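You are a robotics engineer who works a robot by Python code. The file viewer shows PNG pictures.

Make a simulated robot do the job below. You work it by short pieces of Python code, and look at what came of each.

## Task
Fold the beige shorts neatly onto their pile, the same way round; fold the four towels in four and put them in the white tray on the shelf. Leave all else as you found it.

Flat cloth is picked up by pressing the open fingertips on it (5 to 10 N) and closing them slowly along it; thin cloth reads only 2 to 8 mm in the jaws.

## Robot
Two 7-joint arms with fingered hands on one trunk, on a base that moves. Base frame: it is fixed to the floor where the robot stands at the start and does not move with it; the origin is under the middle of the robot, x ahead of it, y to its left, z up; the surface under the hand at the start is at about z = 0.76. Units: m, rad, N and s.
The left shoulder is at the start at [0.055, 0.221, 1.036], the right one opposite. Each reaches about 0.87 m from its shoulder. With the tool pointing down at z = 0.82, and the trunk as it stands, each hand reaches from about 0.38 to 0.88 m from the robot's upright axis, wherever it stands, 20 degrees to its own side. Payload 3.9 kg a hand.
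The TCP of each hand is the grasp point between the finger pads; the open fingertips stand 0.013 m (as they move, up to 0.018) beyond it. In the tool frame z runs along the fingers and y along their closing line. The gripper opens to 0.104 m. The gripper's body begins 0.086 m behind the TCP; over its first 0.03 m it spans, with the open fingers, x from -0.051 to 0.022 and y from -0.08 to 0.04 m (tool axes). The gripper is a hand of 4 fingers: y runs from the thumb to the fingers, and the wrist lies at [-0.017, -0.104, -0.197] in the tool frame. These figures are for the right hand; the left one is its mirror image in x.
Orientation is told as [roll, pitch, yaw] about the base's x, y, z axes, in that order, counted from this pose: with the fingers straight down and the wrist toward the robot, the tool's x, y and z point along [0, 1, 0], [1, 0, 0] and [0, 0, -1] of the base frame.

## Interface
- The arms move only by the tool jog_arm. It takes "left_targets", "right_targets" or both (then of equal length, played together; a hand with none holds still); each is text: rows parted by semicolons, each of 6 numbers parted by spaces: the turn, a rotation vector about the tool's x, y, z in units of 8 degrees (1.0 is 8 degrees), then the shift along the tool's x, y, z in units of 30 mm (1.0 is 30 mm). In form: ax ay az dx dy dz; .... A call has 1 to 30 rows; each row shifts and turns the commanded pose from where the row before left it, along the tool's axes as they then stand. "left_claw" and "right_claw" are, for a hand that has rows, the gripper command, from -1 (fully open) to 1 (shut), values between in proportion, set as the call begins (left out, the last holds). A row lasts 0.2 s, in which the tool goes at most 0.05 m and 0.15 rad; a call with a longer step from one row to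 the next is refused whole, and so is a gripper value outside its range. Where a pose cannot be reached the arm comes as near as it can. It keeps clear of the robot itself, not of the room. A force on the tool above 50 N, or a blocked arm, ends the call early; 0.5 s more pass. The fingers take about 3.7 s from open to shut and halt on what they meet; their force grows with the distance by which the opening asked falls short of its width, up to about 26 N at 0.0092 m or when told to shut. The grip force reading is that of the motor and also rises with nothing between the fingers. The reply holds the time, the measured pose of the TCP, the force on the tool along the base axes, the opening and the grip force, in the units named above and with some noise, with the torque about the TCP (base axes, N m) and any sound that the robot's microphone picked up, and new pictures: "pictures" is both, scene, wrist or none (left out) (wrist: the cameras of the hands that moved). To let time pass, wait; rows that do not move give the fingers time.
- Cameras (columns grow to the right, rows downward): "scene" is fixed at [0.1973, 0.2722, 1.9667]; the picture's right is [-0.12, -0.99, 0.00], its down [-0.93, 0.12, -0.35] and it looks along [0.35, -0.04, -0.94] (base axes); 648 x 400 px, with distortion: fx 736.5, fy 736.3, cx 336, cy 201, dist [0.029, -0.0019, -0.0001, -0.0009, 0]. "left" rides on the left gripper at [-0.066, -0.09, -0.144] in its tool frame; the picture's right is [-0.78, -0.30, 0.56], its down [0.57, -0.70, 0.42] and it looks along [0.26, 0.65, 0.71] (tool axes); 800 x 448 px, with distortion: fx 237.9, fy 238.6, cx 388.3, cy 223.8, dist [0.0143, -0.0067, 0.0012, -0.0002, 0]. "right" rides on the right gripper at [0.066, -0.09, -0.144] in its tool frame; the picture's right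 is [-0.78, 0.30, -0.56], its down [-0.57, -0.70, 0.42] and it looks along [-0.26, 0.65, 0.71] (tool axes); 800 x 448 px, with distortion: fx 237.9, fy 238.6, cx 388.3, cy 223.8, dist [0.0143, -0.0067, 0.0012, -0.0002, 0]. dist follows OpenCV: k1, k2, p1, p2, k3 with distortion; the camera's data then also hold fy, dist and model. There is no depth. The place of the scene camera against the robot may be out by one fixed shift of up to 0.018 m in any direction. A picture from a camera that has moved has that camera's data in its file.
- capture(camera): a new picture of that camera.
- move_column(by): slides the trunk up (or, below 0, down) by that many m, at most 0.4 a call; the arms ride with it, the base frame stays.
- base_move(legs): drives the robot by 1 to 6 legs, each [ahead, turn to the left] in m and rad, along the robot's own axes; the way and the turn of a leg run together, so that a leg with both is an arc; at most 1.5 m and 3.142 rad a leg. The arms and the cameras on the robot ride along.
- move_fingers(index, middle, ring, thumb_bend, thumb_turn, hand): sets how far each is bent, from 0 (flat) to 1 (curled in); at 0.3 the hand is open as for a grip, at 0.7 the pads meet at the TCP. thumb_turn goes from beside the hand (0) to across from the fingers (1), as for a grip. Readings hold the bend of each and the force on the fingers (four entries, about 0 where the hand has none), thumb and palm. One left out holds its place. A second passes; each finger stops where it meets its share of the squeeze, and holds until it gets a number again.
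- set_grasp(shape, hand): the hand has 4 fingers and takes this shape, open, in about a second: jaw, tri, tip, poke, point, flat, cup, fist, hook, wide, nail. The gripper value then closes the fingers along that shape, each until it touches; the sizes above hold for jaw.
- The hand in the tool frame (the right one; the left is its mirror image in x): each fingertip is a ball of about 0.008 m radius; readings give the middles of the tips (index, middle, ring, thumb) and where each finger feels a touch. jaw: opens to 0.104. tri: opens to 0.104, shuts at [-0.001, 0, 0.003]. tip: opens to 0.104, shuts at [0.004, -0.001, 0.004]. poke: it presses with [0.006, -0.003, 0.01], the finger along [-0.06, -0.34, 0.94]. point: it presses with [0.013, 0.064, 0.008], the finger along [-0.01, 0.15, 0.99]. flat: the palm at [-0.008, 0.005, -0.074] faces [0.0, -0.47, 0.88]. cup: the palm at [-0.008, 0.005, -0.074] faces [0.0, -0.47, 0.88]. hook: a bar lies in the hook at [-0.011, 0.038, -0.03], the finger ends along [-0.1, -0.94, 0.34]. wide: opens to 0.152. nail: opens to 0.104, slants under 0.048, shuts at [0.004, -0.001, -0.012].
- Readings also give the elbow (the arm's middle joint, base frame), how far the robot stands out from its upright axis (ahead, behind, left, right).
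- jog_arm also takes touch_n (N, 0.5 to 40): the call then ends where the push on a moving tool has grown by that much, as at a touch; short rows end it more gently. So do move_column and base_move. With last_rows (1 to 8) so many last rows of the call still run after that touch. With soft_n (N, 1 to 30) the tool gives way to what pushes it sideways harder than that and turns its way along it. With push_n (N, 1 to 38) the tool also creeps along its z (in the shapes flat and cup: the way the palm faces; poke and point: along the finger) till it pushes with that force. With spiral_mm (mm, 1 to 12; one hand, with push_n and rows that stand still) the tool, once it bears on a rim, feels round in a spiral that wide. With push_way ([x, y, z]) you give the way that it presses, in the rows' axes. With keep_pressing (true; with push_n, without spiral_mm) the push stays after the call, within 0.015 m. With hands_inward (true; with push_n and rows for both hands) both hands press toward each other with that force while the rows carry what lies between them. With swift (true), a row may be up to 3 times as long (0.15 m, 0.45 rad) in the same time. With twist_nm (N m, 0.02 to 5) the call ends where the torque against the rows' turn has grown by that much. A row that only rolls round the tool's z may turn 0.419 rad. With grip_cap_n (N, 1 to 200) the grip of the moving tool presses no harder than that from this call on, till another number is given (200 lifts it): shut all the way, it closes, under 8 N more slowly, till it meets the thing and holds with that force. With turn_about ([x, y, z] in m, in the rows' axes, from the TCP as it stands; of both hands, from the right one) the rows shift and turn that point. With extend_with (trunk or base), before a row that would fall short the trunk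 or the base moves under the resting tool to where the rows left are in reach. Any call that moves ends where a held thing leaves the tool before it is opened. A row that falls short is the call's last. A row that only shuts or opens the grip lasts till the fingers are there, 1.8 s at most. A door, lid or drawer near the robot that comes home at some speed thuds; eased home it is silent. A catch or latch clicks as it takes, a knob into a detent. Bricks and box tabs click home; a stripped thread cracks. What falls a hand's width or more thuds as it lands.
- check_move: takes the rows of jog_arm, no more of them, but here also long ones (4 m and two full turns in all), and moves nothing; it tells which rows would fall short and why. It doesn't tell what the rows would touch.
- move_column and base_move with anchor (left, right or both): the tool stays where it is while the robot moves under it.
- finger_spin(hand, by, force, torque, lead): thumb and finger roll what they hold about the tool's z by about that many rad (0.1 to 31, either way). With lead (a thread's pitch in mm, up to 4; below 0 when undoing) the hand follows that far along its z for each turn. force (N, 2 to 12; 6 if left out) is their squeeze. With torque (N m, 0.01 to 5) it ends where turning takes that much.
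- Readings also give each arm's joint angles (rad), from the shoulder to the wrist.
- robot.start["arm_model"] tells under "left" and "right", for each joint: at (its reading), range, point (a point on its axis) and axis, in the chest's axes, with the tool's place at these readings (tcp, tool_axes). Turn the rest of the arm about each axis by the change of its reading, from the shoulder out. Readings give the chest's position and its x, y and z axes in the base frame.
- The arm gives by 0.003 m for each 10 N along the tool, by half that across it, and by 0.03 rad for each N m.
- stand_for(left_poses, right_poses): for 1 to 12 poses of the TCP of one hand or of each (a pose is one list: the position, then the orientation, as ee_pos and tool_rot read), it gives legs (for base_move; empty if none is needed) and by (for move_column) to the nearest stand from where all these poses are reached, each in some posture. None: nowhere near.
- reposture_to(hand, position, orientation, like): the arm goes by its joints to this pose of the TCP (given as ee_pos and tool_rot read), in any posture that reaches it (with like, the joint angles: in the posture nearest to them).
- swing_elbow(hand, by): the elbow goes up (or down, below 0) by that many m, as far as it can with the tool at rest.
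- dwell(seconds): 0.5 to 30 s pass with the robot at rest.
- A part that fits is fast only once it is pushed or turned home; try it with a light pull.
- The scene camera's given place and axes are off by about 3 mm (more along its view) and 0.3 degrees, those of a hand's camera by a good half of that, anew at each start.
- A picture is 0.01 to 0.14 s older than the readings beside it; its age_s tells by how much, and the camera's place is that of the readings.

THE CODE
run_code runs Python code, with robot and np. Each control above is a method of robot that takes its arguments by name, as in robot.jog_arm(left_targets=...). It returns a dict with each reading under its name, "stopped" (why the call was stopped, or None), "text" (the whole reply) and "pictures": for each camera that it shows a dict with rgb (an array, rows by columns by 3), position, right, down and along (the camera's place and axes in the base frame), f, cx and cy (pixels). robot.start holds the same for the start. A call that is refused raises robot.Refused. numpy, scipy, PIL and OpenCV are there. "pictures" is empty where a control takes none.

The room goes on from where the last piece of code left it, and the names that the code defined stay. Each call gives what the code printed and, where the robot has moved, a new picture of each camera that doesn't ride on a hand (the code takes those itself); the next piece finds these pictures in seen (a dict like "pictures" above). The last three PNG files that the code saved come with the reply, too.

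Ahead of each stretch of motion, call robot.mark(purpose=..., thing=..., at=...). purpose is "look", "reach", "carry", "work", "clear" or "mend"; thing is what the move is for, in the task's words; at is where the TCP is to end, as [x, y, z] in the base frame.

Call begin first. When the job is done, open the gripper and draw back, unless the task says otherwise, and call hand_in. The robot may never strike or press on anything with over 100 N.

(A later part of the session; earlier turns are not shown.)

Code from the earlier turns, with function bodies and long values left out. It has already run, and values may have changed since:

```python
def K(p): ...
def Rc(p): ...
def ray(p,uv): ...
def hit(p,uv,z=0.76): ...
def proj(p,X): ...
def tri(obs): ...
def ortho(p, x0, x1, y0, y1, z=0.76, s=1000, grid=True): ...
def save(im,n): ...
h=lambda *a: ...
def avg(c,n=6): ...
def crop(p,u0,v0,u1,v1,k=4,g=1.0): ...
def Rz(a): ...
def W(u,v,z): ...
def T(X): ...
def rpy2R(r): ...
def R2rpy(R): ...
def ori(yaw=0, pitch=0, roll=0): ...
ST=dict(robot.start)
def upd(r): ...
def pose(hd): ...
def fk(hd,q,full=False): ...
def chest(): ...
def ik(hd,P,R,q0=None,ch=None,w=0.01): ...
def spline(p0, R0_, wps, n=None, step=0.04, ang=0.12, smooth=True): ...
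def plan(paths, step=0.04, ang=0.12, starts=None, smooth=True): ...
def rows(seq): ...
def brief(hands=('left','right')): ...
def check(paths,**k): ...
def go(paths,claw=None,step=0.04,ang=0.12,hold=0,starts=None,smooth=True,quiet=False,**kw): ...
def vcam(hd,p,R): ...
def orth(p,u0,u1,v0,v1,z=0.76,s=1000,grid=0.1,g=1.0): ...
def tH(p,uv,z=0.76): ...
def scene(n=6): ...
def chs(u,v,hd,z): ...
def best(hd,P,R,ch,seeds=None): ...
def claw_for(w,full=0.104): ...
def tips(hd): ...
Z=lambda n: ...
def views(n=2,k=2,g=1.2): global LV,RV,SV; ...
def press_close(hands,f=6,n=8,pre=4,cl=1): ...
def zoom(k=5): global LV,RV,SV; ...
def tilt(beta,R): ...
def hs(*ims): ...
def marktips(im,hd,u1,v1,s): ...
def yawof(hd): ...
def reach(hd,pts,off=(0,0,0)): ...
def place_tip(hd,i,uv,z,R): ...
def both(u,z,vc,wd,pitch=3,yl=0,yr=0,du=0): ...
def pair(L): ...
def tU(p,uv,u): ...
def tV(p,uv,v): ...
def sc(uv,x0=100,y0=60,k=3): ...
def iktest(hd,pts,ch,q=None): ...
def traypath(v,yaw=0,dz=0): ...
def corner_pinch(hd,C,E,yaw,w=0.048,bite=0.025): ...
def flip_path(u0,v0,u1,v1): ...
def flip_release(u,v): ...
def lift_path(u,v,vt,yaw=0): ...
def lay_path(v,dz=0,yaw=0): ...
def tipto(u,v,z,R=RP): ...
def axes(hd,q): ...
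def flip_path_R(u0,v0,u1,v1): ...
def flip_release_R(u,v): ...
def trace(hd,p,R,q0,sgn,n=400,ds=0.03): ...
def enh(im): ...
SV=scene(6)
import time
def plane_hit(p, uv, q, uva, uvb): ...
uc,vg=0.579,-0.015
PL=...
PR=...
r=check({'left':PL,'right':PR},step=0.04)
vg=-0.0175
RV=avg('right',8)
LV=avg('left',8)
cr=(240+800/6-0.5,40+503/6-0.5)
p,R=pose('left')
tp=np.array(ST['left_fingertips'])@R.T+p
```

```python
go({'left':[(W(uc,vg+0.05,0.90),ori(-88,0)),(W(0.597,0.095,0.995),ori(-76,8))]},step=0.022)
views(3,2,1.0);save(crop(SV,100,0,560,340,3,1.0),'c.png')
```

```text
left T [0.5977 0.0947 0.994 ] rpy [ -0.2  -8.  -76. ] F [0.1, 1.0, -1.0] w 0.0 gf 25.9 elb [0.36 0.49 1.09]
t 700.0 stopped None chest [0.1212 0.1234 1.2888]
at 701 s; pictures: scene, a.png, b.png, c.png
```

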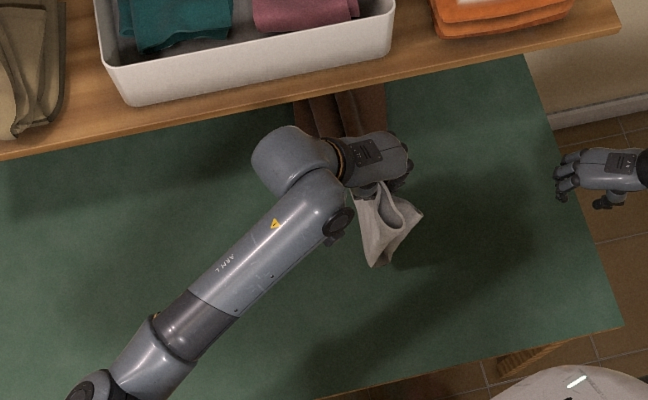

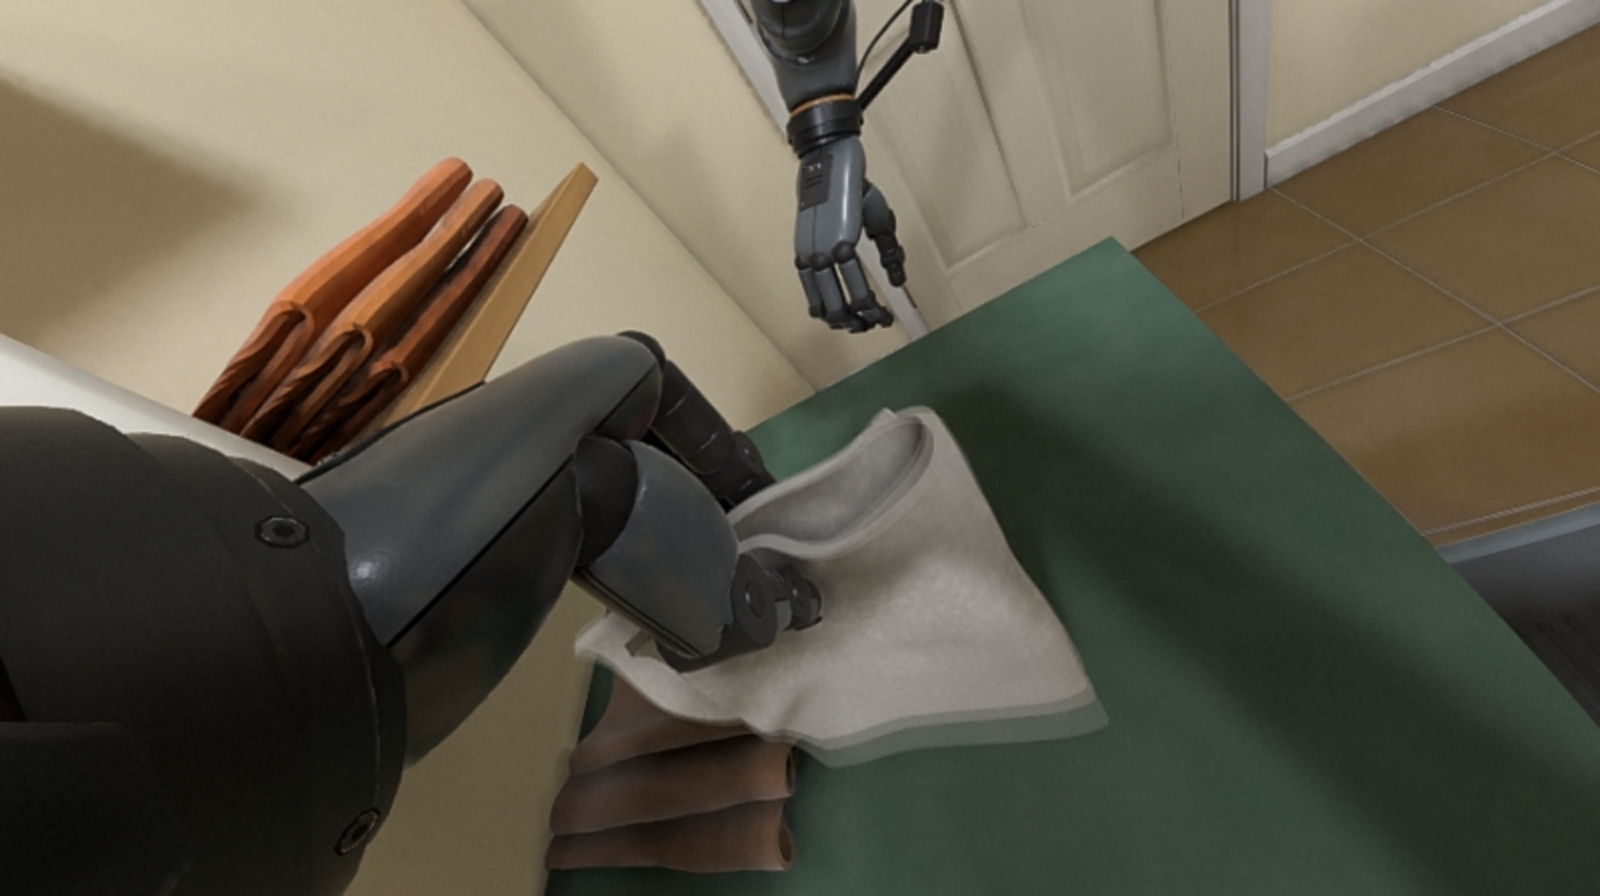

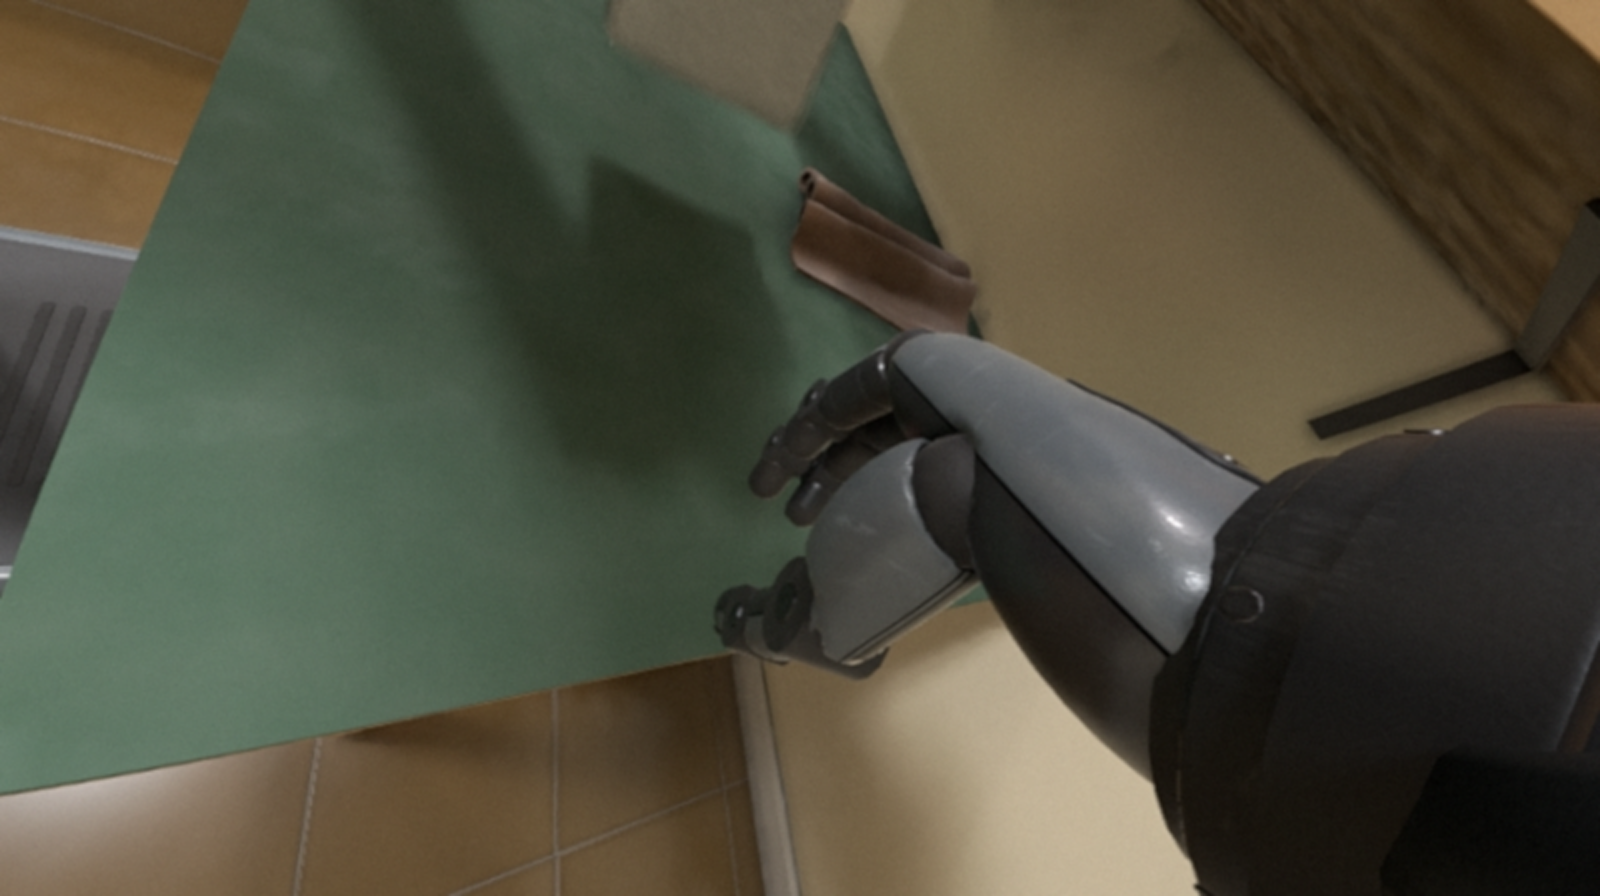

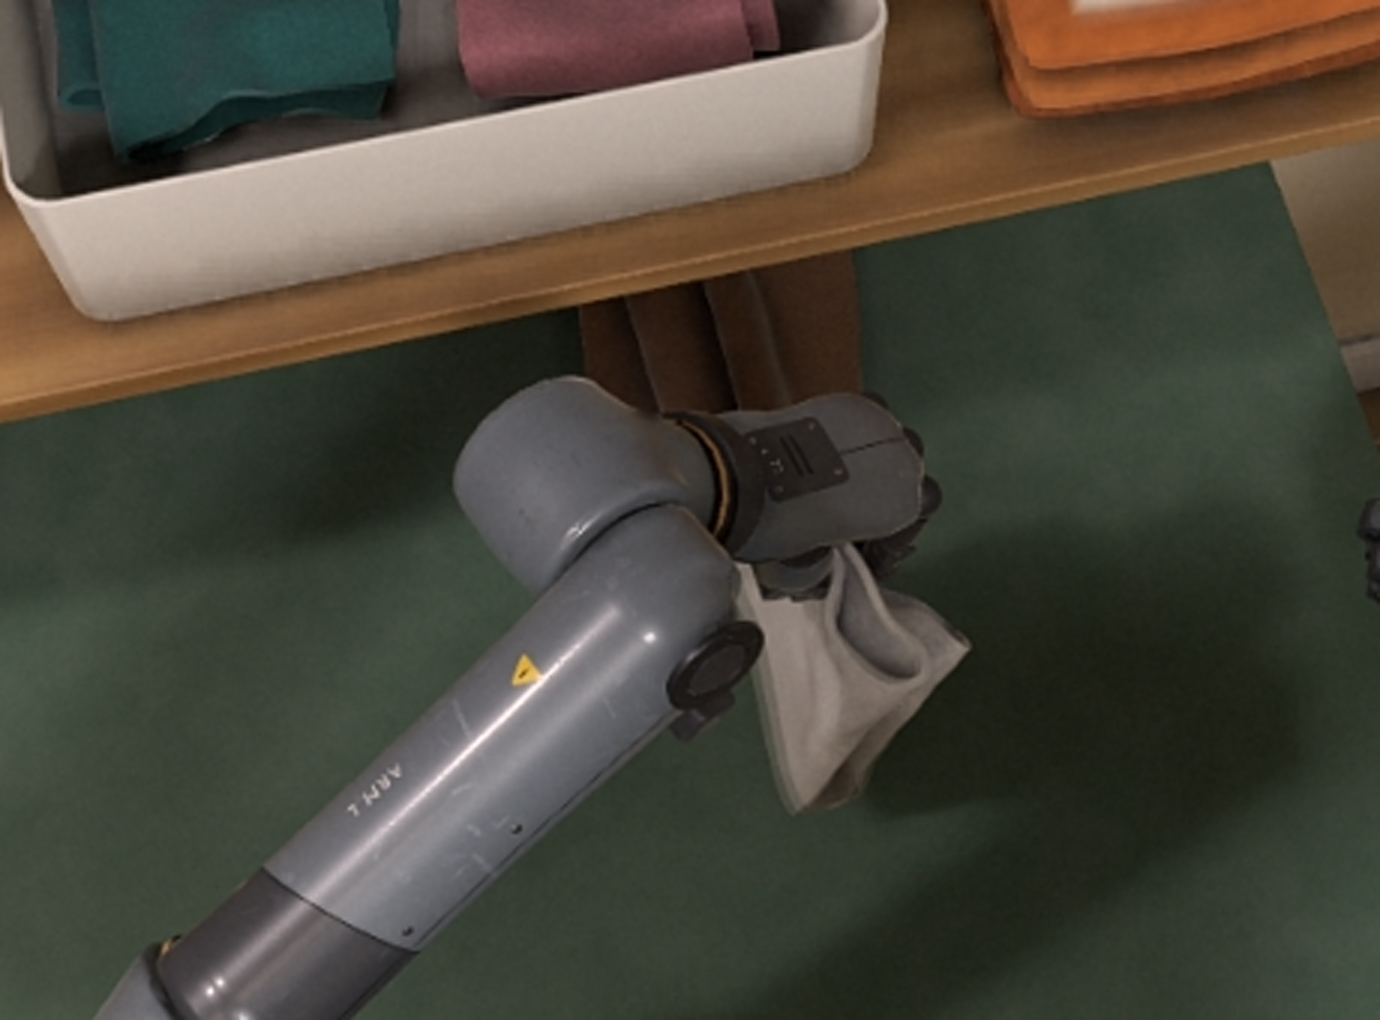

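```python
time.sleep(1.0)
views(3,2,1.0);save(crop(SV,280,120,460,290,6,1.0),'c.png')
```

```text
at 703 s; pictures: a.png, b.png, c.png
```

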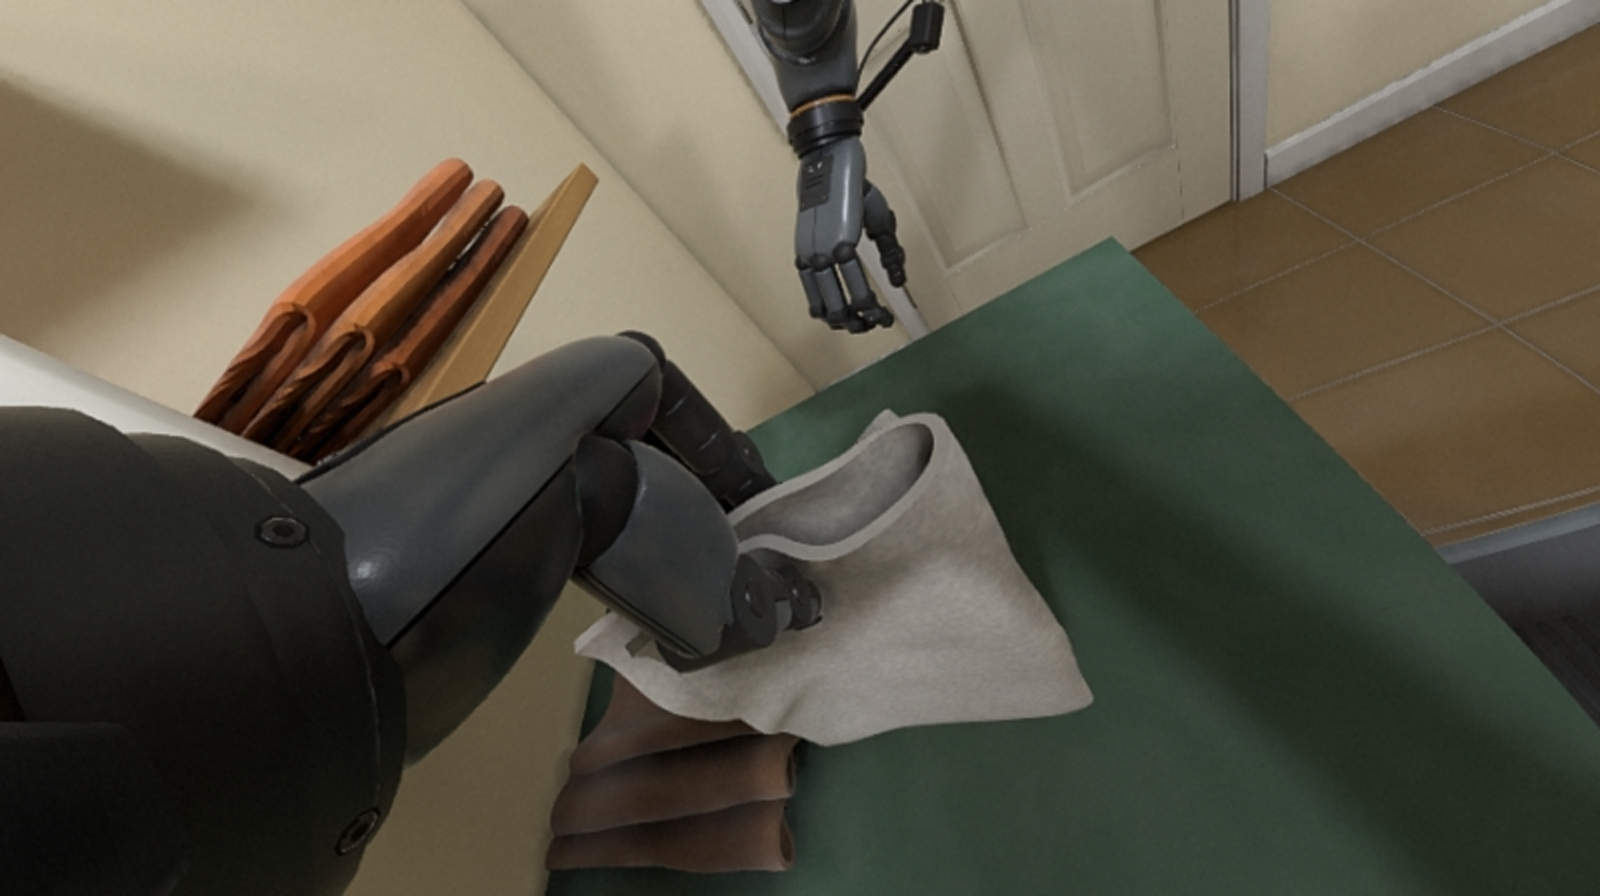

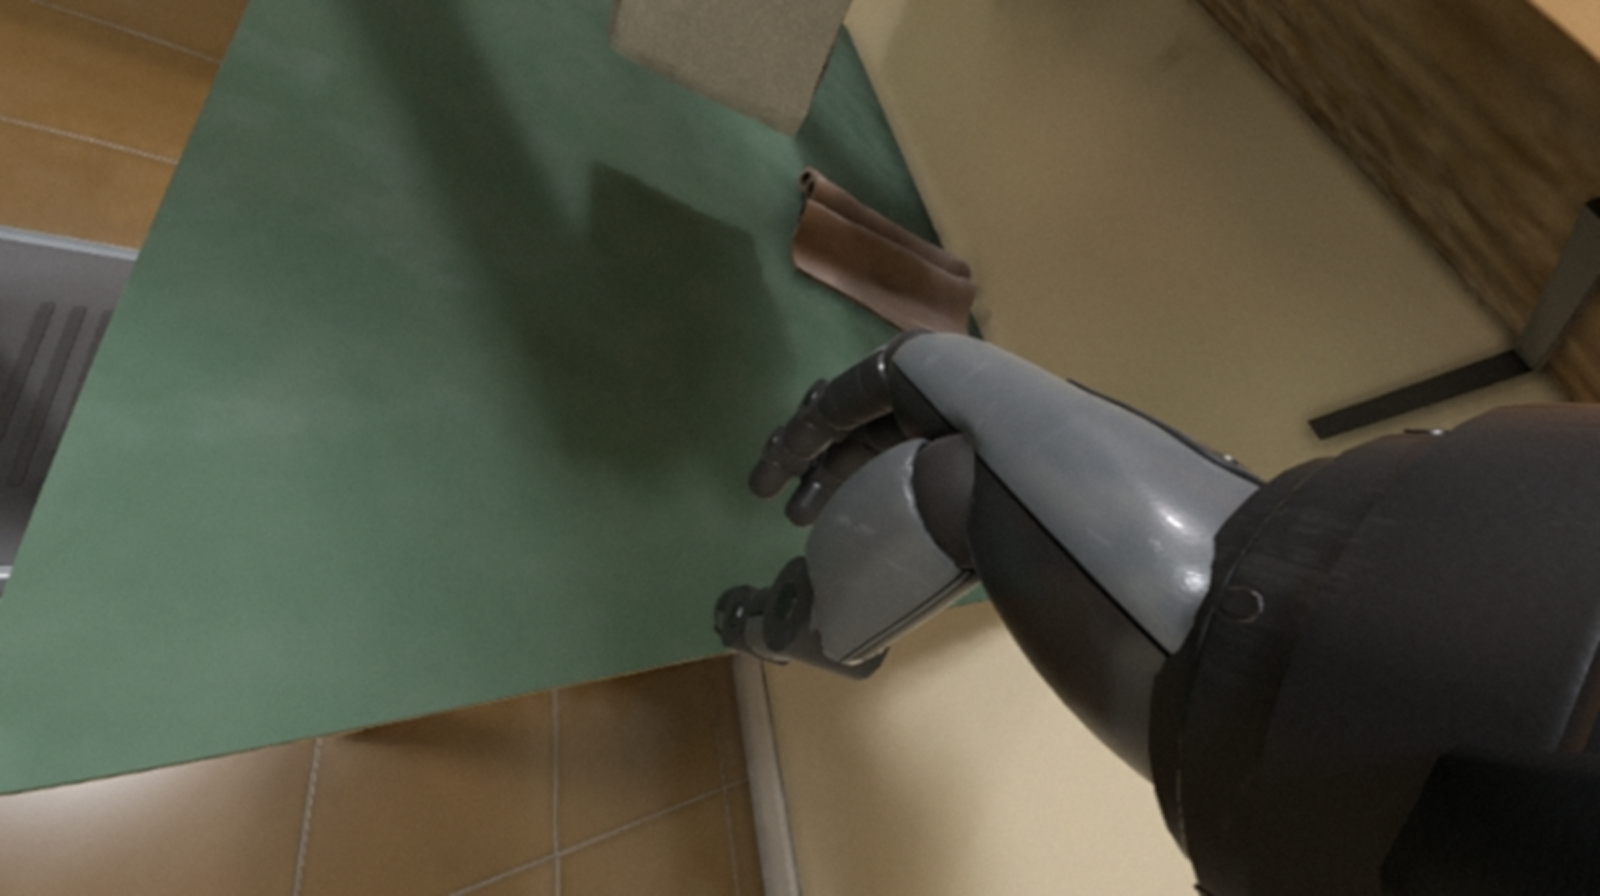

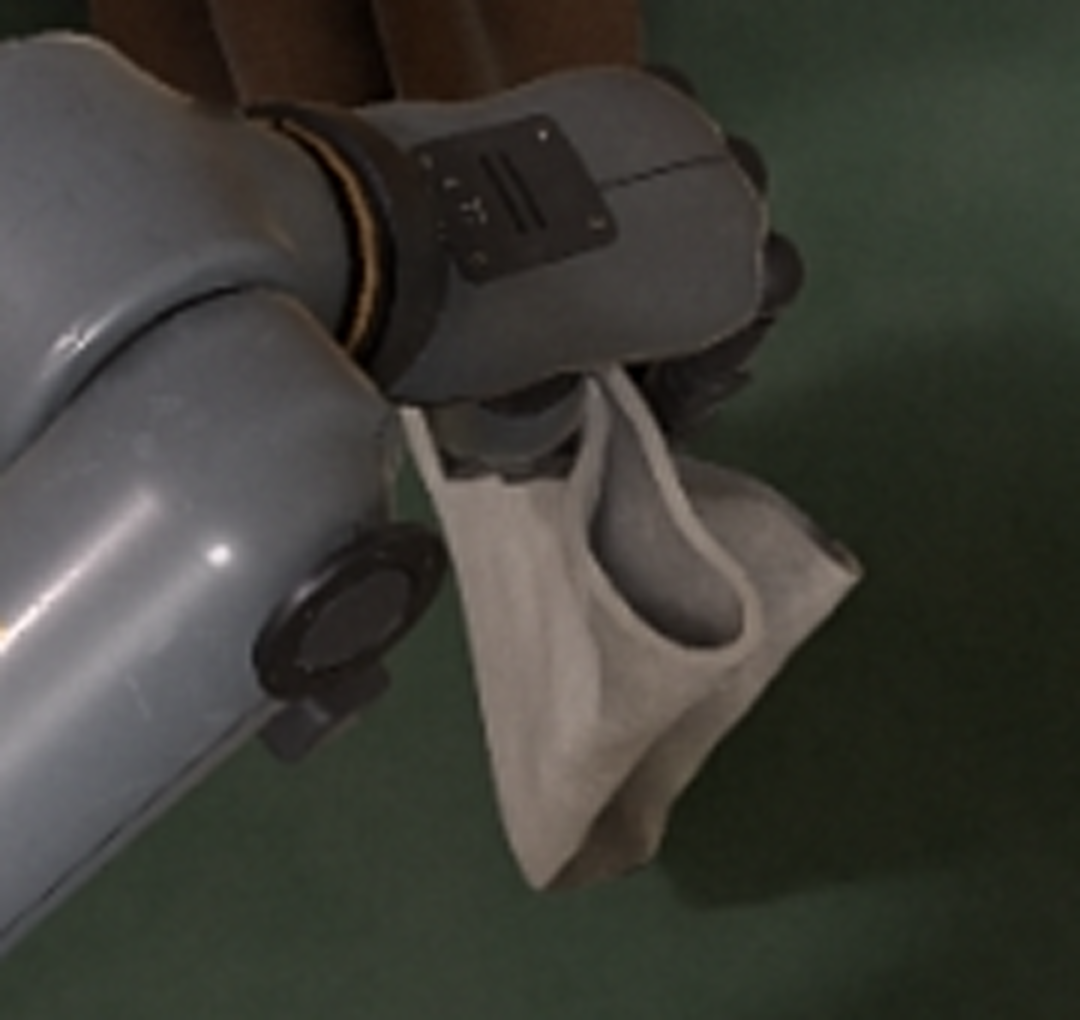

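```python
Xa,e=tri([(LV,h(1092,700)),(RV,h(612,45)),(SV,sc((540,888),280,120,6))]);print('front',T(Xa),e)
Xb,e=tri([(LV,h(828,744)),(RV,h(795,135))]);print('back',T(Xb),e)
d=T(Xb)-T(Xa);print('len',np.linalg.norm(d),'normal yaw',np.degrees(np.arctan2(d[1],d[0]))-90,'mid-TCP',T((Xa+Xb)/2-pose('left')[0]))
vt=0.157
CA=[(W(0.605,0.105,1.09),ori(-55,22)),(W(0.625,0.13,1.21),ori(-32,40)),(W(0.685,vt,1.36),ori(-16,57)),(W(0.765,vt,1.388),ori(-12,60)),(W(0.818,vt,1.382),ori(-12,58))]
r=check({'left':CA},step=0.025)
```

```text
front [0.5361 0.1269 0.8159] [0.001585917893885758, 0.0008023844721424204, 0.0020918716982874274]
back [0.6876 0.1278 0.8236] [0.000892491177109448, 0.0008924911771093563]
len 0.1517821891119968 normal yaw -89.65309809610557 mid-TCP [ 0.0141  0.0326 -0.1742]
21 rows: every row is in reach
left fingertips at the last pose, as now bent (base frame): [[0.797, 0.236, 1.382], [0.801, 0.254, 1.382], [0.799, 0.272, 1.384], [0.786, 0.246, 1.362]]
at 703 s; pictures: scene
```

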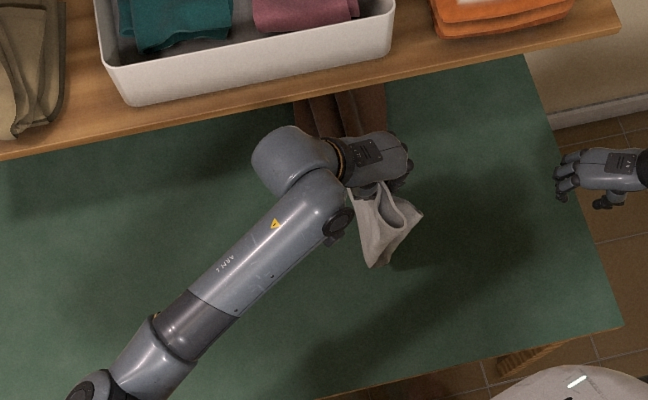

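```python
vt=0.14
CA=[(W(0.603,0.103,1.09),ori(-52,22)),(W(0.622,0.122,1.21),ori(-22,40)),(W(0.685,vt,1.352),ori(0,57))]
CB=[(W(0.765,vt,1.38),ori(4,60)),(W(0.818,vt,1.374),ori(4,58)),(W(0.815,vt,1.345),ori(4,49))]
r=check({'left':CA+CB},step=0.025)
if 'every row' in r['text']:
    robot.mark(purpose='carry',thing='white towel',at=W(0.818,vt,1.374).tolist())
    go({'left':CA},step=0.025,ang=0.1)
    time.sleep(1.5)
    views(3,2,1.0);save(crop(SV,60,0,460,300,3,1.0),'c.png')
```

```text
23 rows: every row is in reach
left fingertips at the last pose, as now bent (base frame): [[0.798, 0.219, 1.344], [0.796, 0.237, 1.344], [0.79, 0.254, 1.347], [0.782, 0.225, 1.327]]
left T [0.6841 0.1387 1.3533] rpy [  0.4 -57.1  -0.7] F [0.2, 0.7, -1.2] w 0.0 gf 26.7 elb [0.42 0.37 1.11]
t 707.1 stopped None chest [0.1209 0.1238 1.2889]
at 709 s; pictures: scene, a.png, b.png, c.png
```

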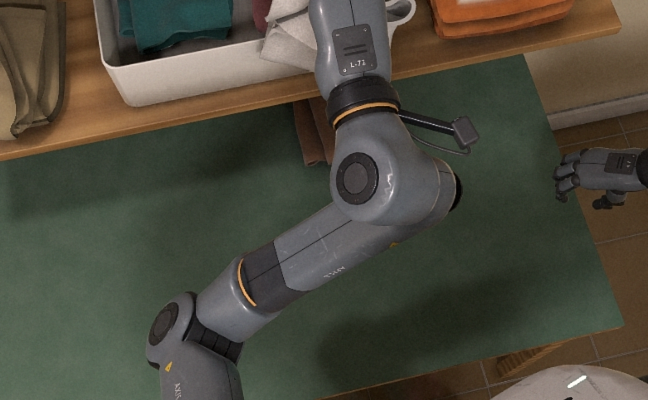

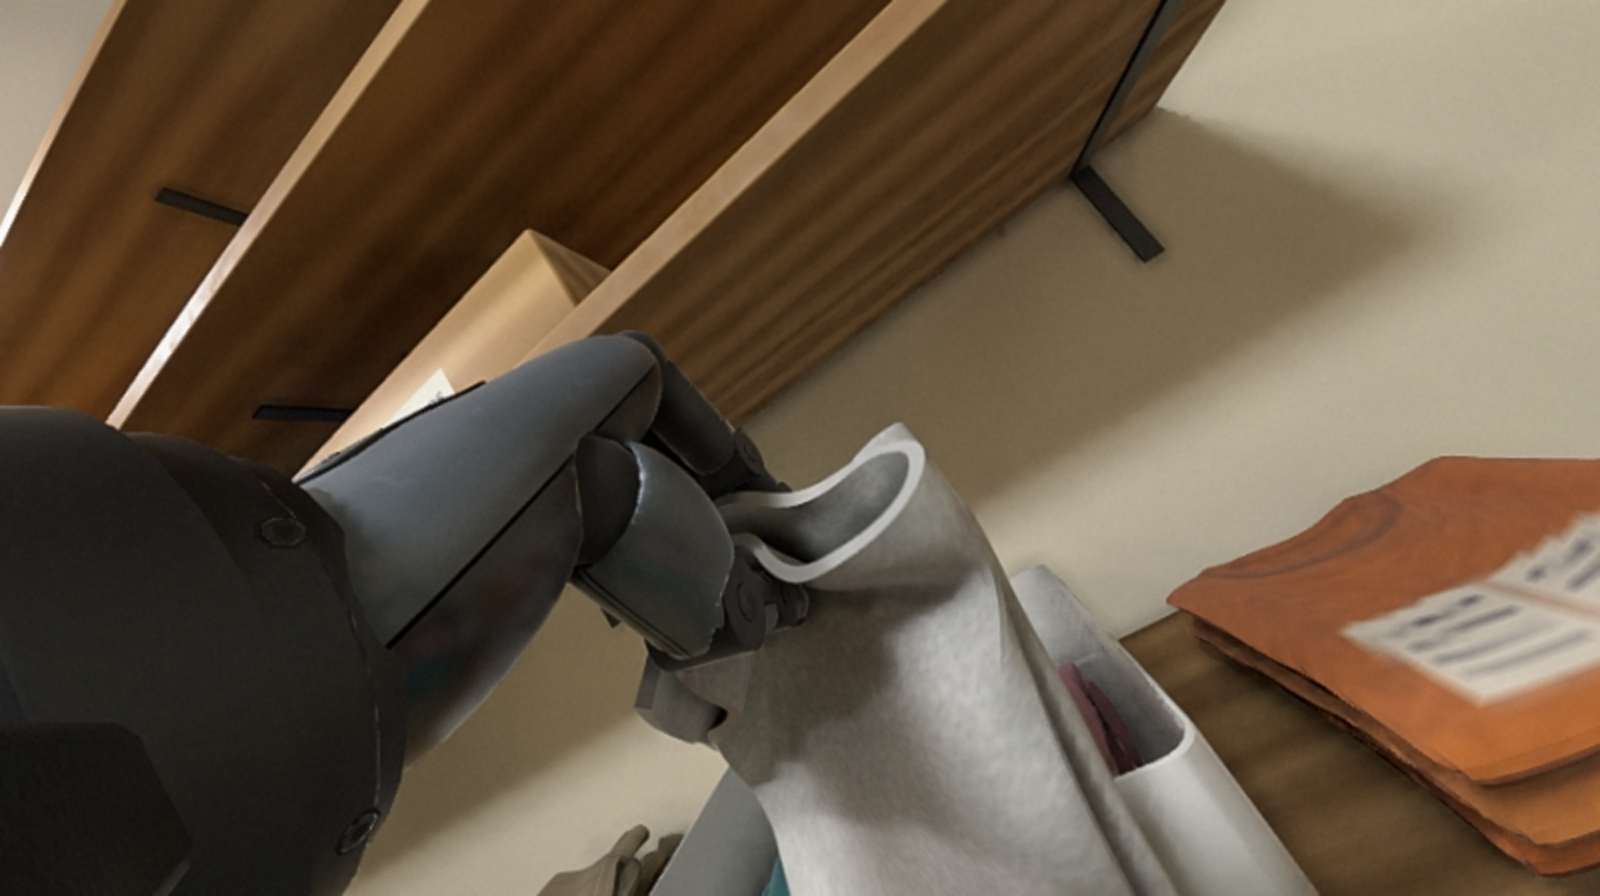

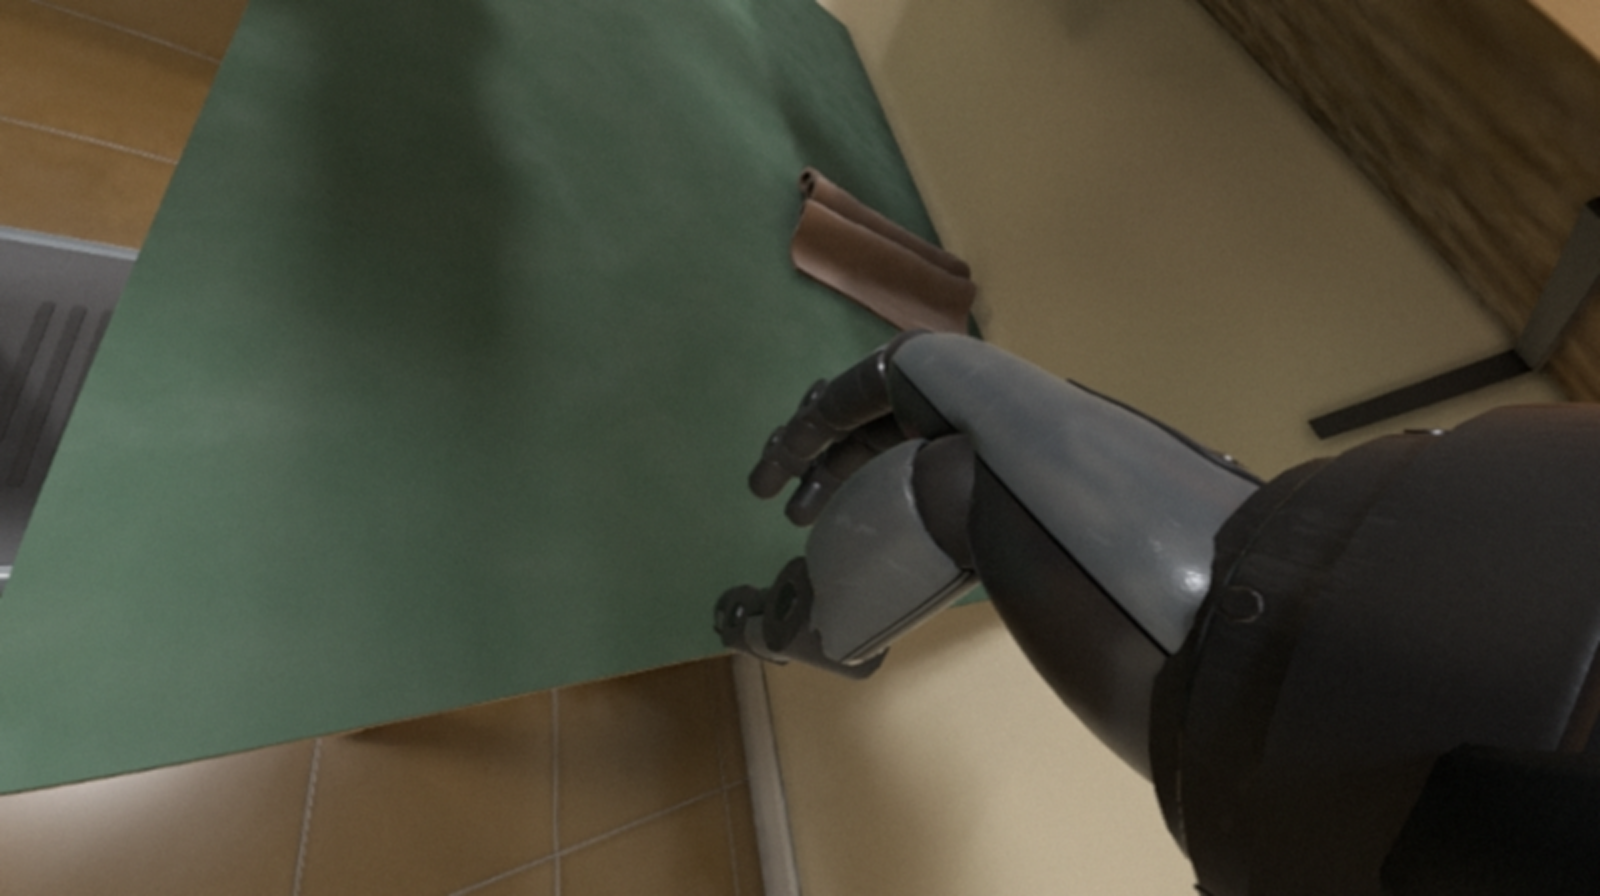

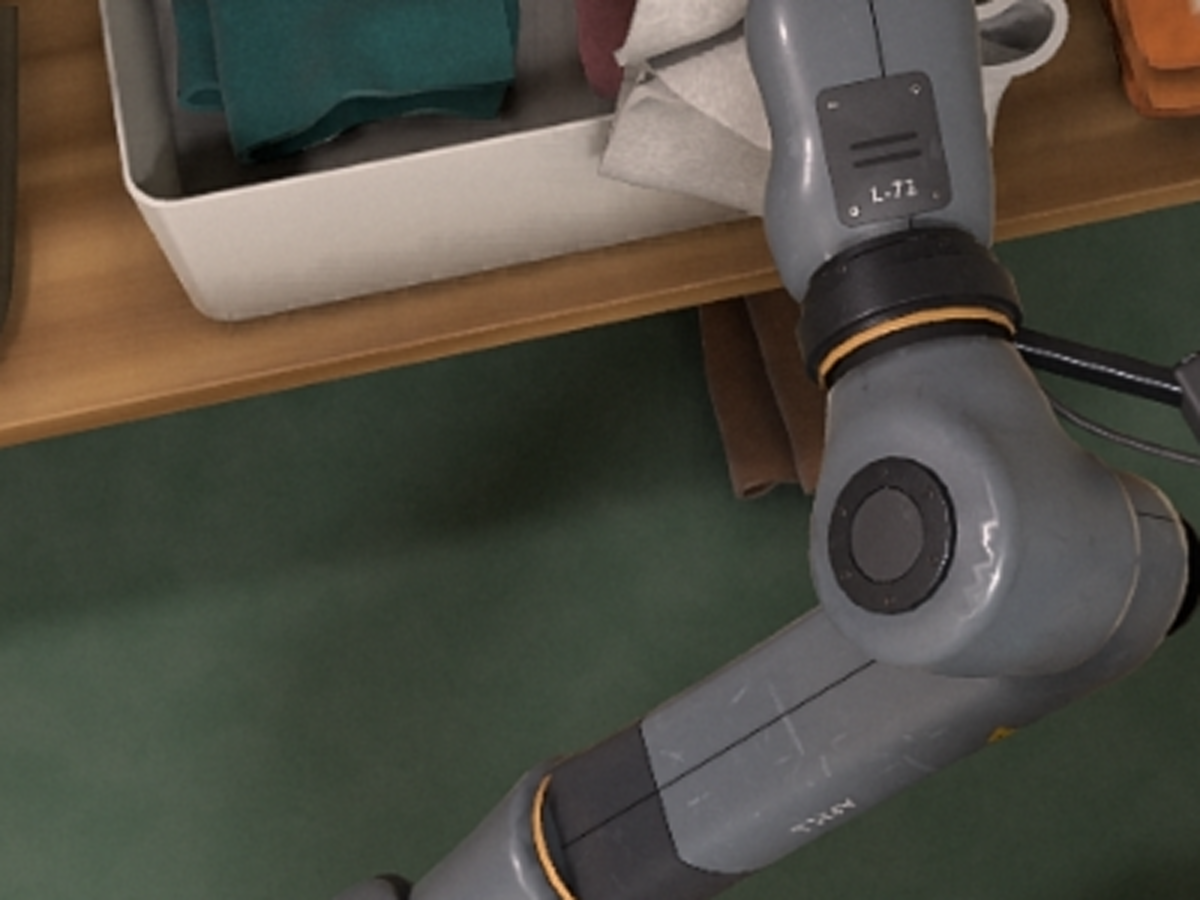

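```python
for z in (1.17,1.185):
    a=tH(SV,sc((600,172),60,0,3),z);b=tH(SV,sc((762,216),60,0,3),z);d=a-b
    print(a,b,np.degrees(np.arctan2(d[1],d[0]))-90, 'mid',a-d/np.linalg.norm(d)*0.073)
for y in (12,18,24):
    CB=[(W(0.765,vt,1.38),ori(y*0.7,60)),(W(0.818,vt,1.374),ori(y,58)),(W(0.815,vt,1.345),ori(y,49)),(W(0.80,vt,1.325),ori(y,40)),(W(0.80,vt,1.29),ori(y,31)),(W(0.845,vt,1.263),ori(y*0.7,27)),(W(0.895,vt,1.223),ori(y*0.4,23)),(W(0.955,0.155,1.16),ori(0,20))]
    r=check({'left':CB},step=0.025)
```

```text
[0.7409 0.2332 1.17  ] [0.7051 0.1724 1.17  ] -30.496370603531084 mid [0.7039 0.1703 1.17  ]
[0.7315 0.2336 1.185 ] [0.6964 0.174  1.185 ] -30.496370603531147 mid [0.6945 0.1707 1.185 ]
18 rows: every row is in reach
left fingertips at the last pose, as now bent (base frame): [[0.934, 0.25, 1.156], [0.936, 0.269, 1.155], [0.933, 0.288, 1.159], [0.914, 0.262, 1.151]]
18 rows: every row is in reach
left fingertips at the last pose, as now bent (base frame): [[0.934, 0.251, 1.156], [0.937, 0.269, 1.155], [0.933, 0.288, 1.159], [0.914, 0.262, 1.151]]
18 rows: every row is in reach
left fingertips at the last pose, as now bent (base frame): [[0.934, 0.251, 1.156], [0.937, 0.269, 1.155], [0.933, 0.288, 1.159], [0.914, 0.262, 1.151]]
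at 709 s; pictures: scene
```

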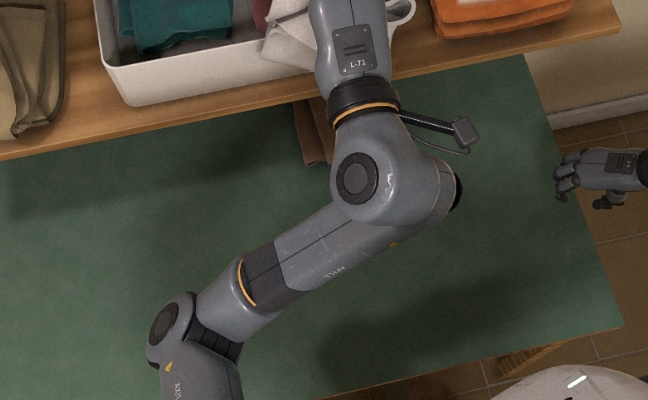

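```python
vt=0.13
CB=[(W(0.765,0.133,1.38),ori(17,60)),(W(0.82,vt,1.376),ori(23,58)),(W(0.818,vt,1.348),ori(23,49)),(W(0.808,vt,1.326),ori(22,41))]
r=check({'left':CB},step=0.016)
if 'every row' in r['text']:
    go({'left':CB},step=0.016,ang=0.08)
    time.sleep(1.5)
    views(3,2,1.0);save(crop(SV,60,0,460,200,4,1.0),'c.png')
```

```text
13 rows: every row is in reach
left fingertips at the last pose, as now bent (base frame): [[0.794, 0.211, 1.322], [0.79, 0.229, 1.323], [0.778, 0.245, 1.327], [0.774, 0.216, 1.311]]
left T [0.8085 0.1306 1.3254] rpy [ -0.1 -41.   22.1] F [0.1, 0.8, -1.0] w 0.0 gf 26.0 elb [0.48 0.32 1.2 ]
t 712.0 stopped None chest [0.121  0.1236 1.2888]
at 713 s; pictures: scene, a.png, b.png, c.png
```

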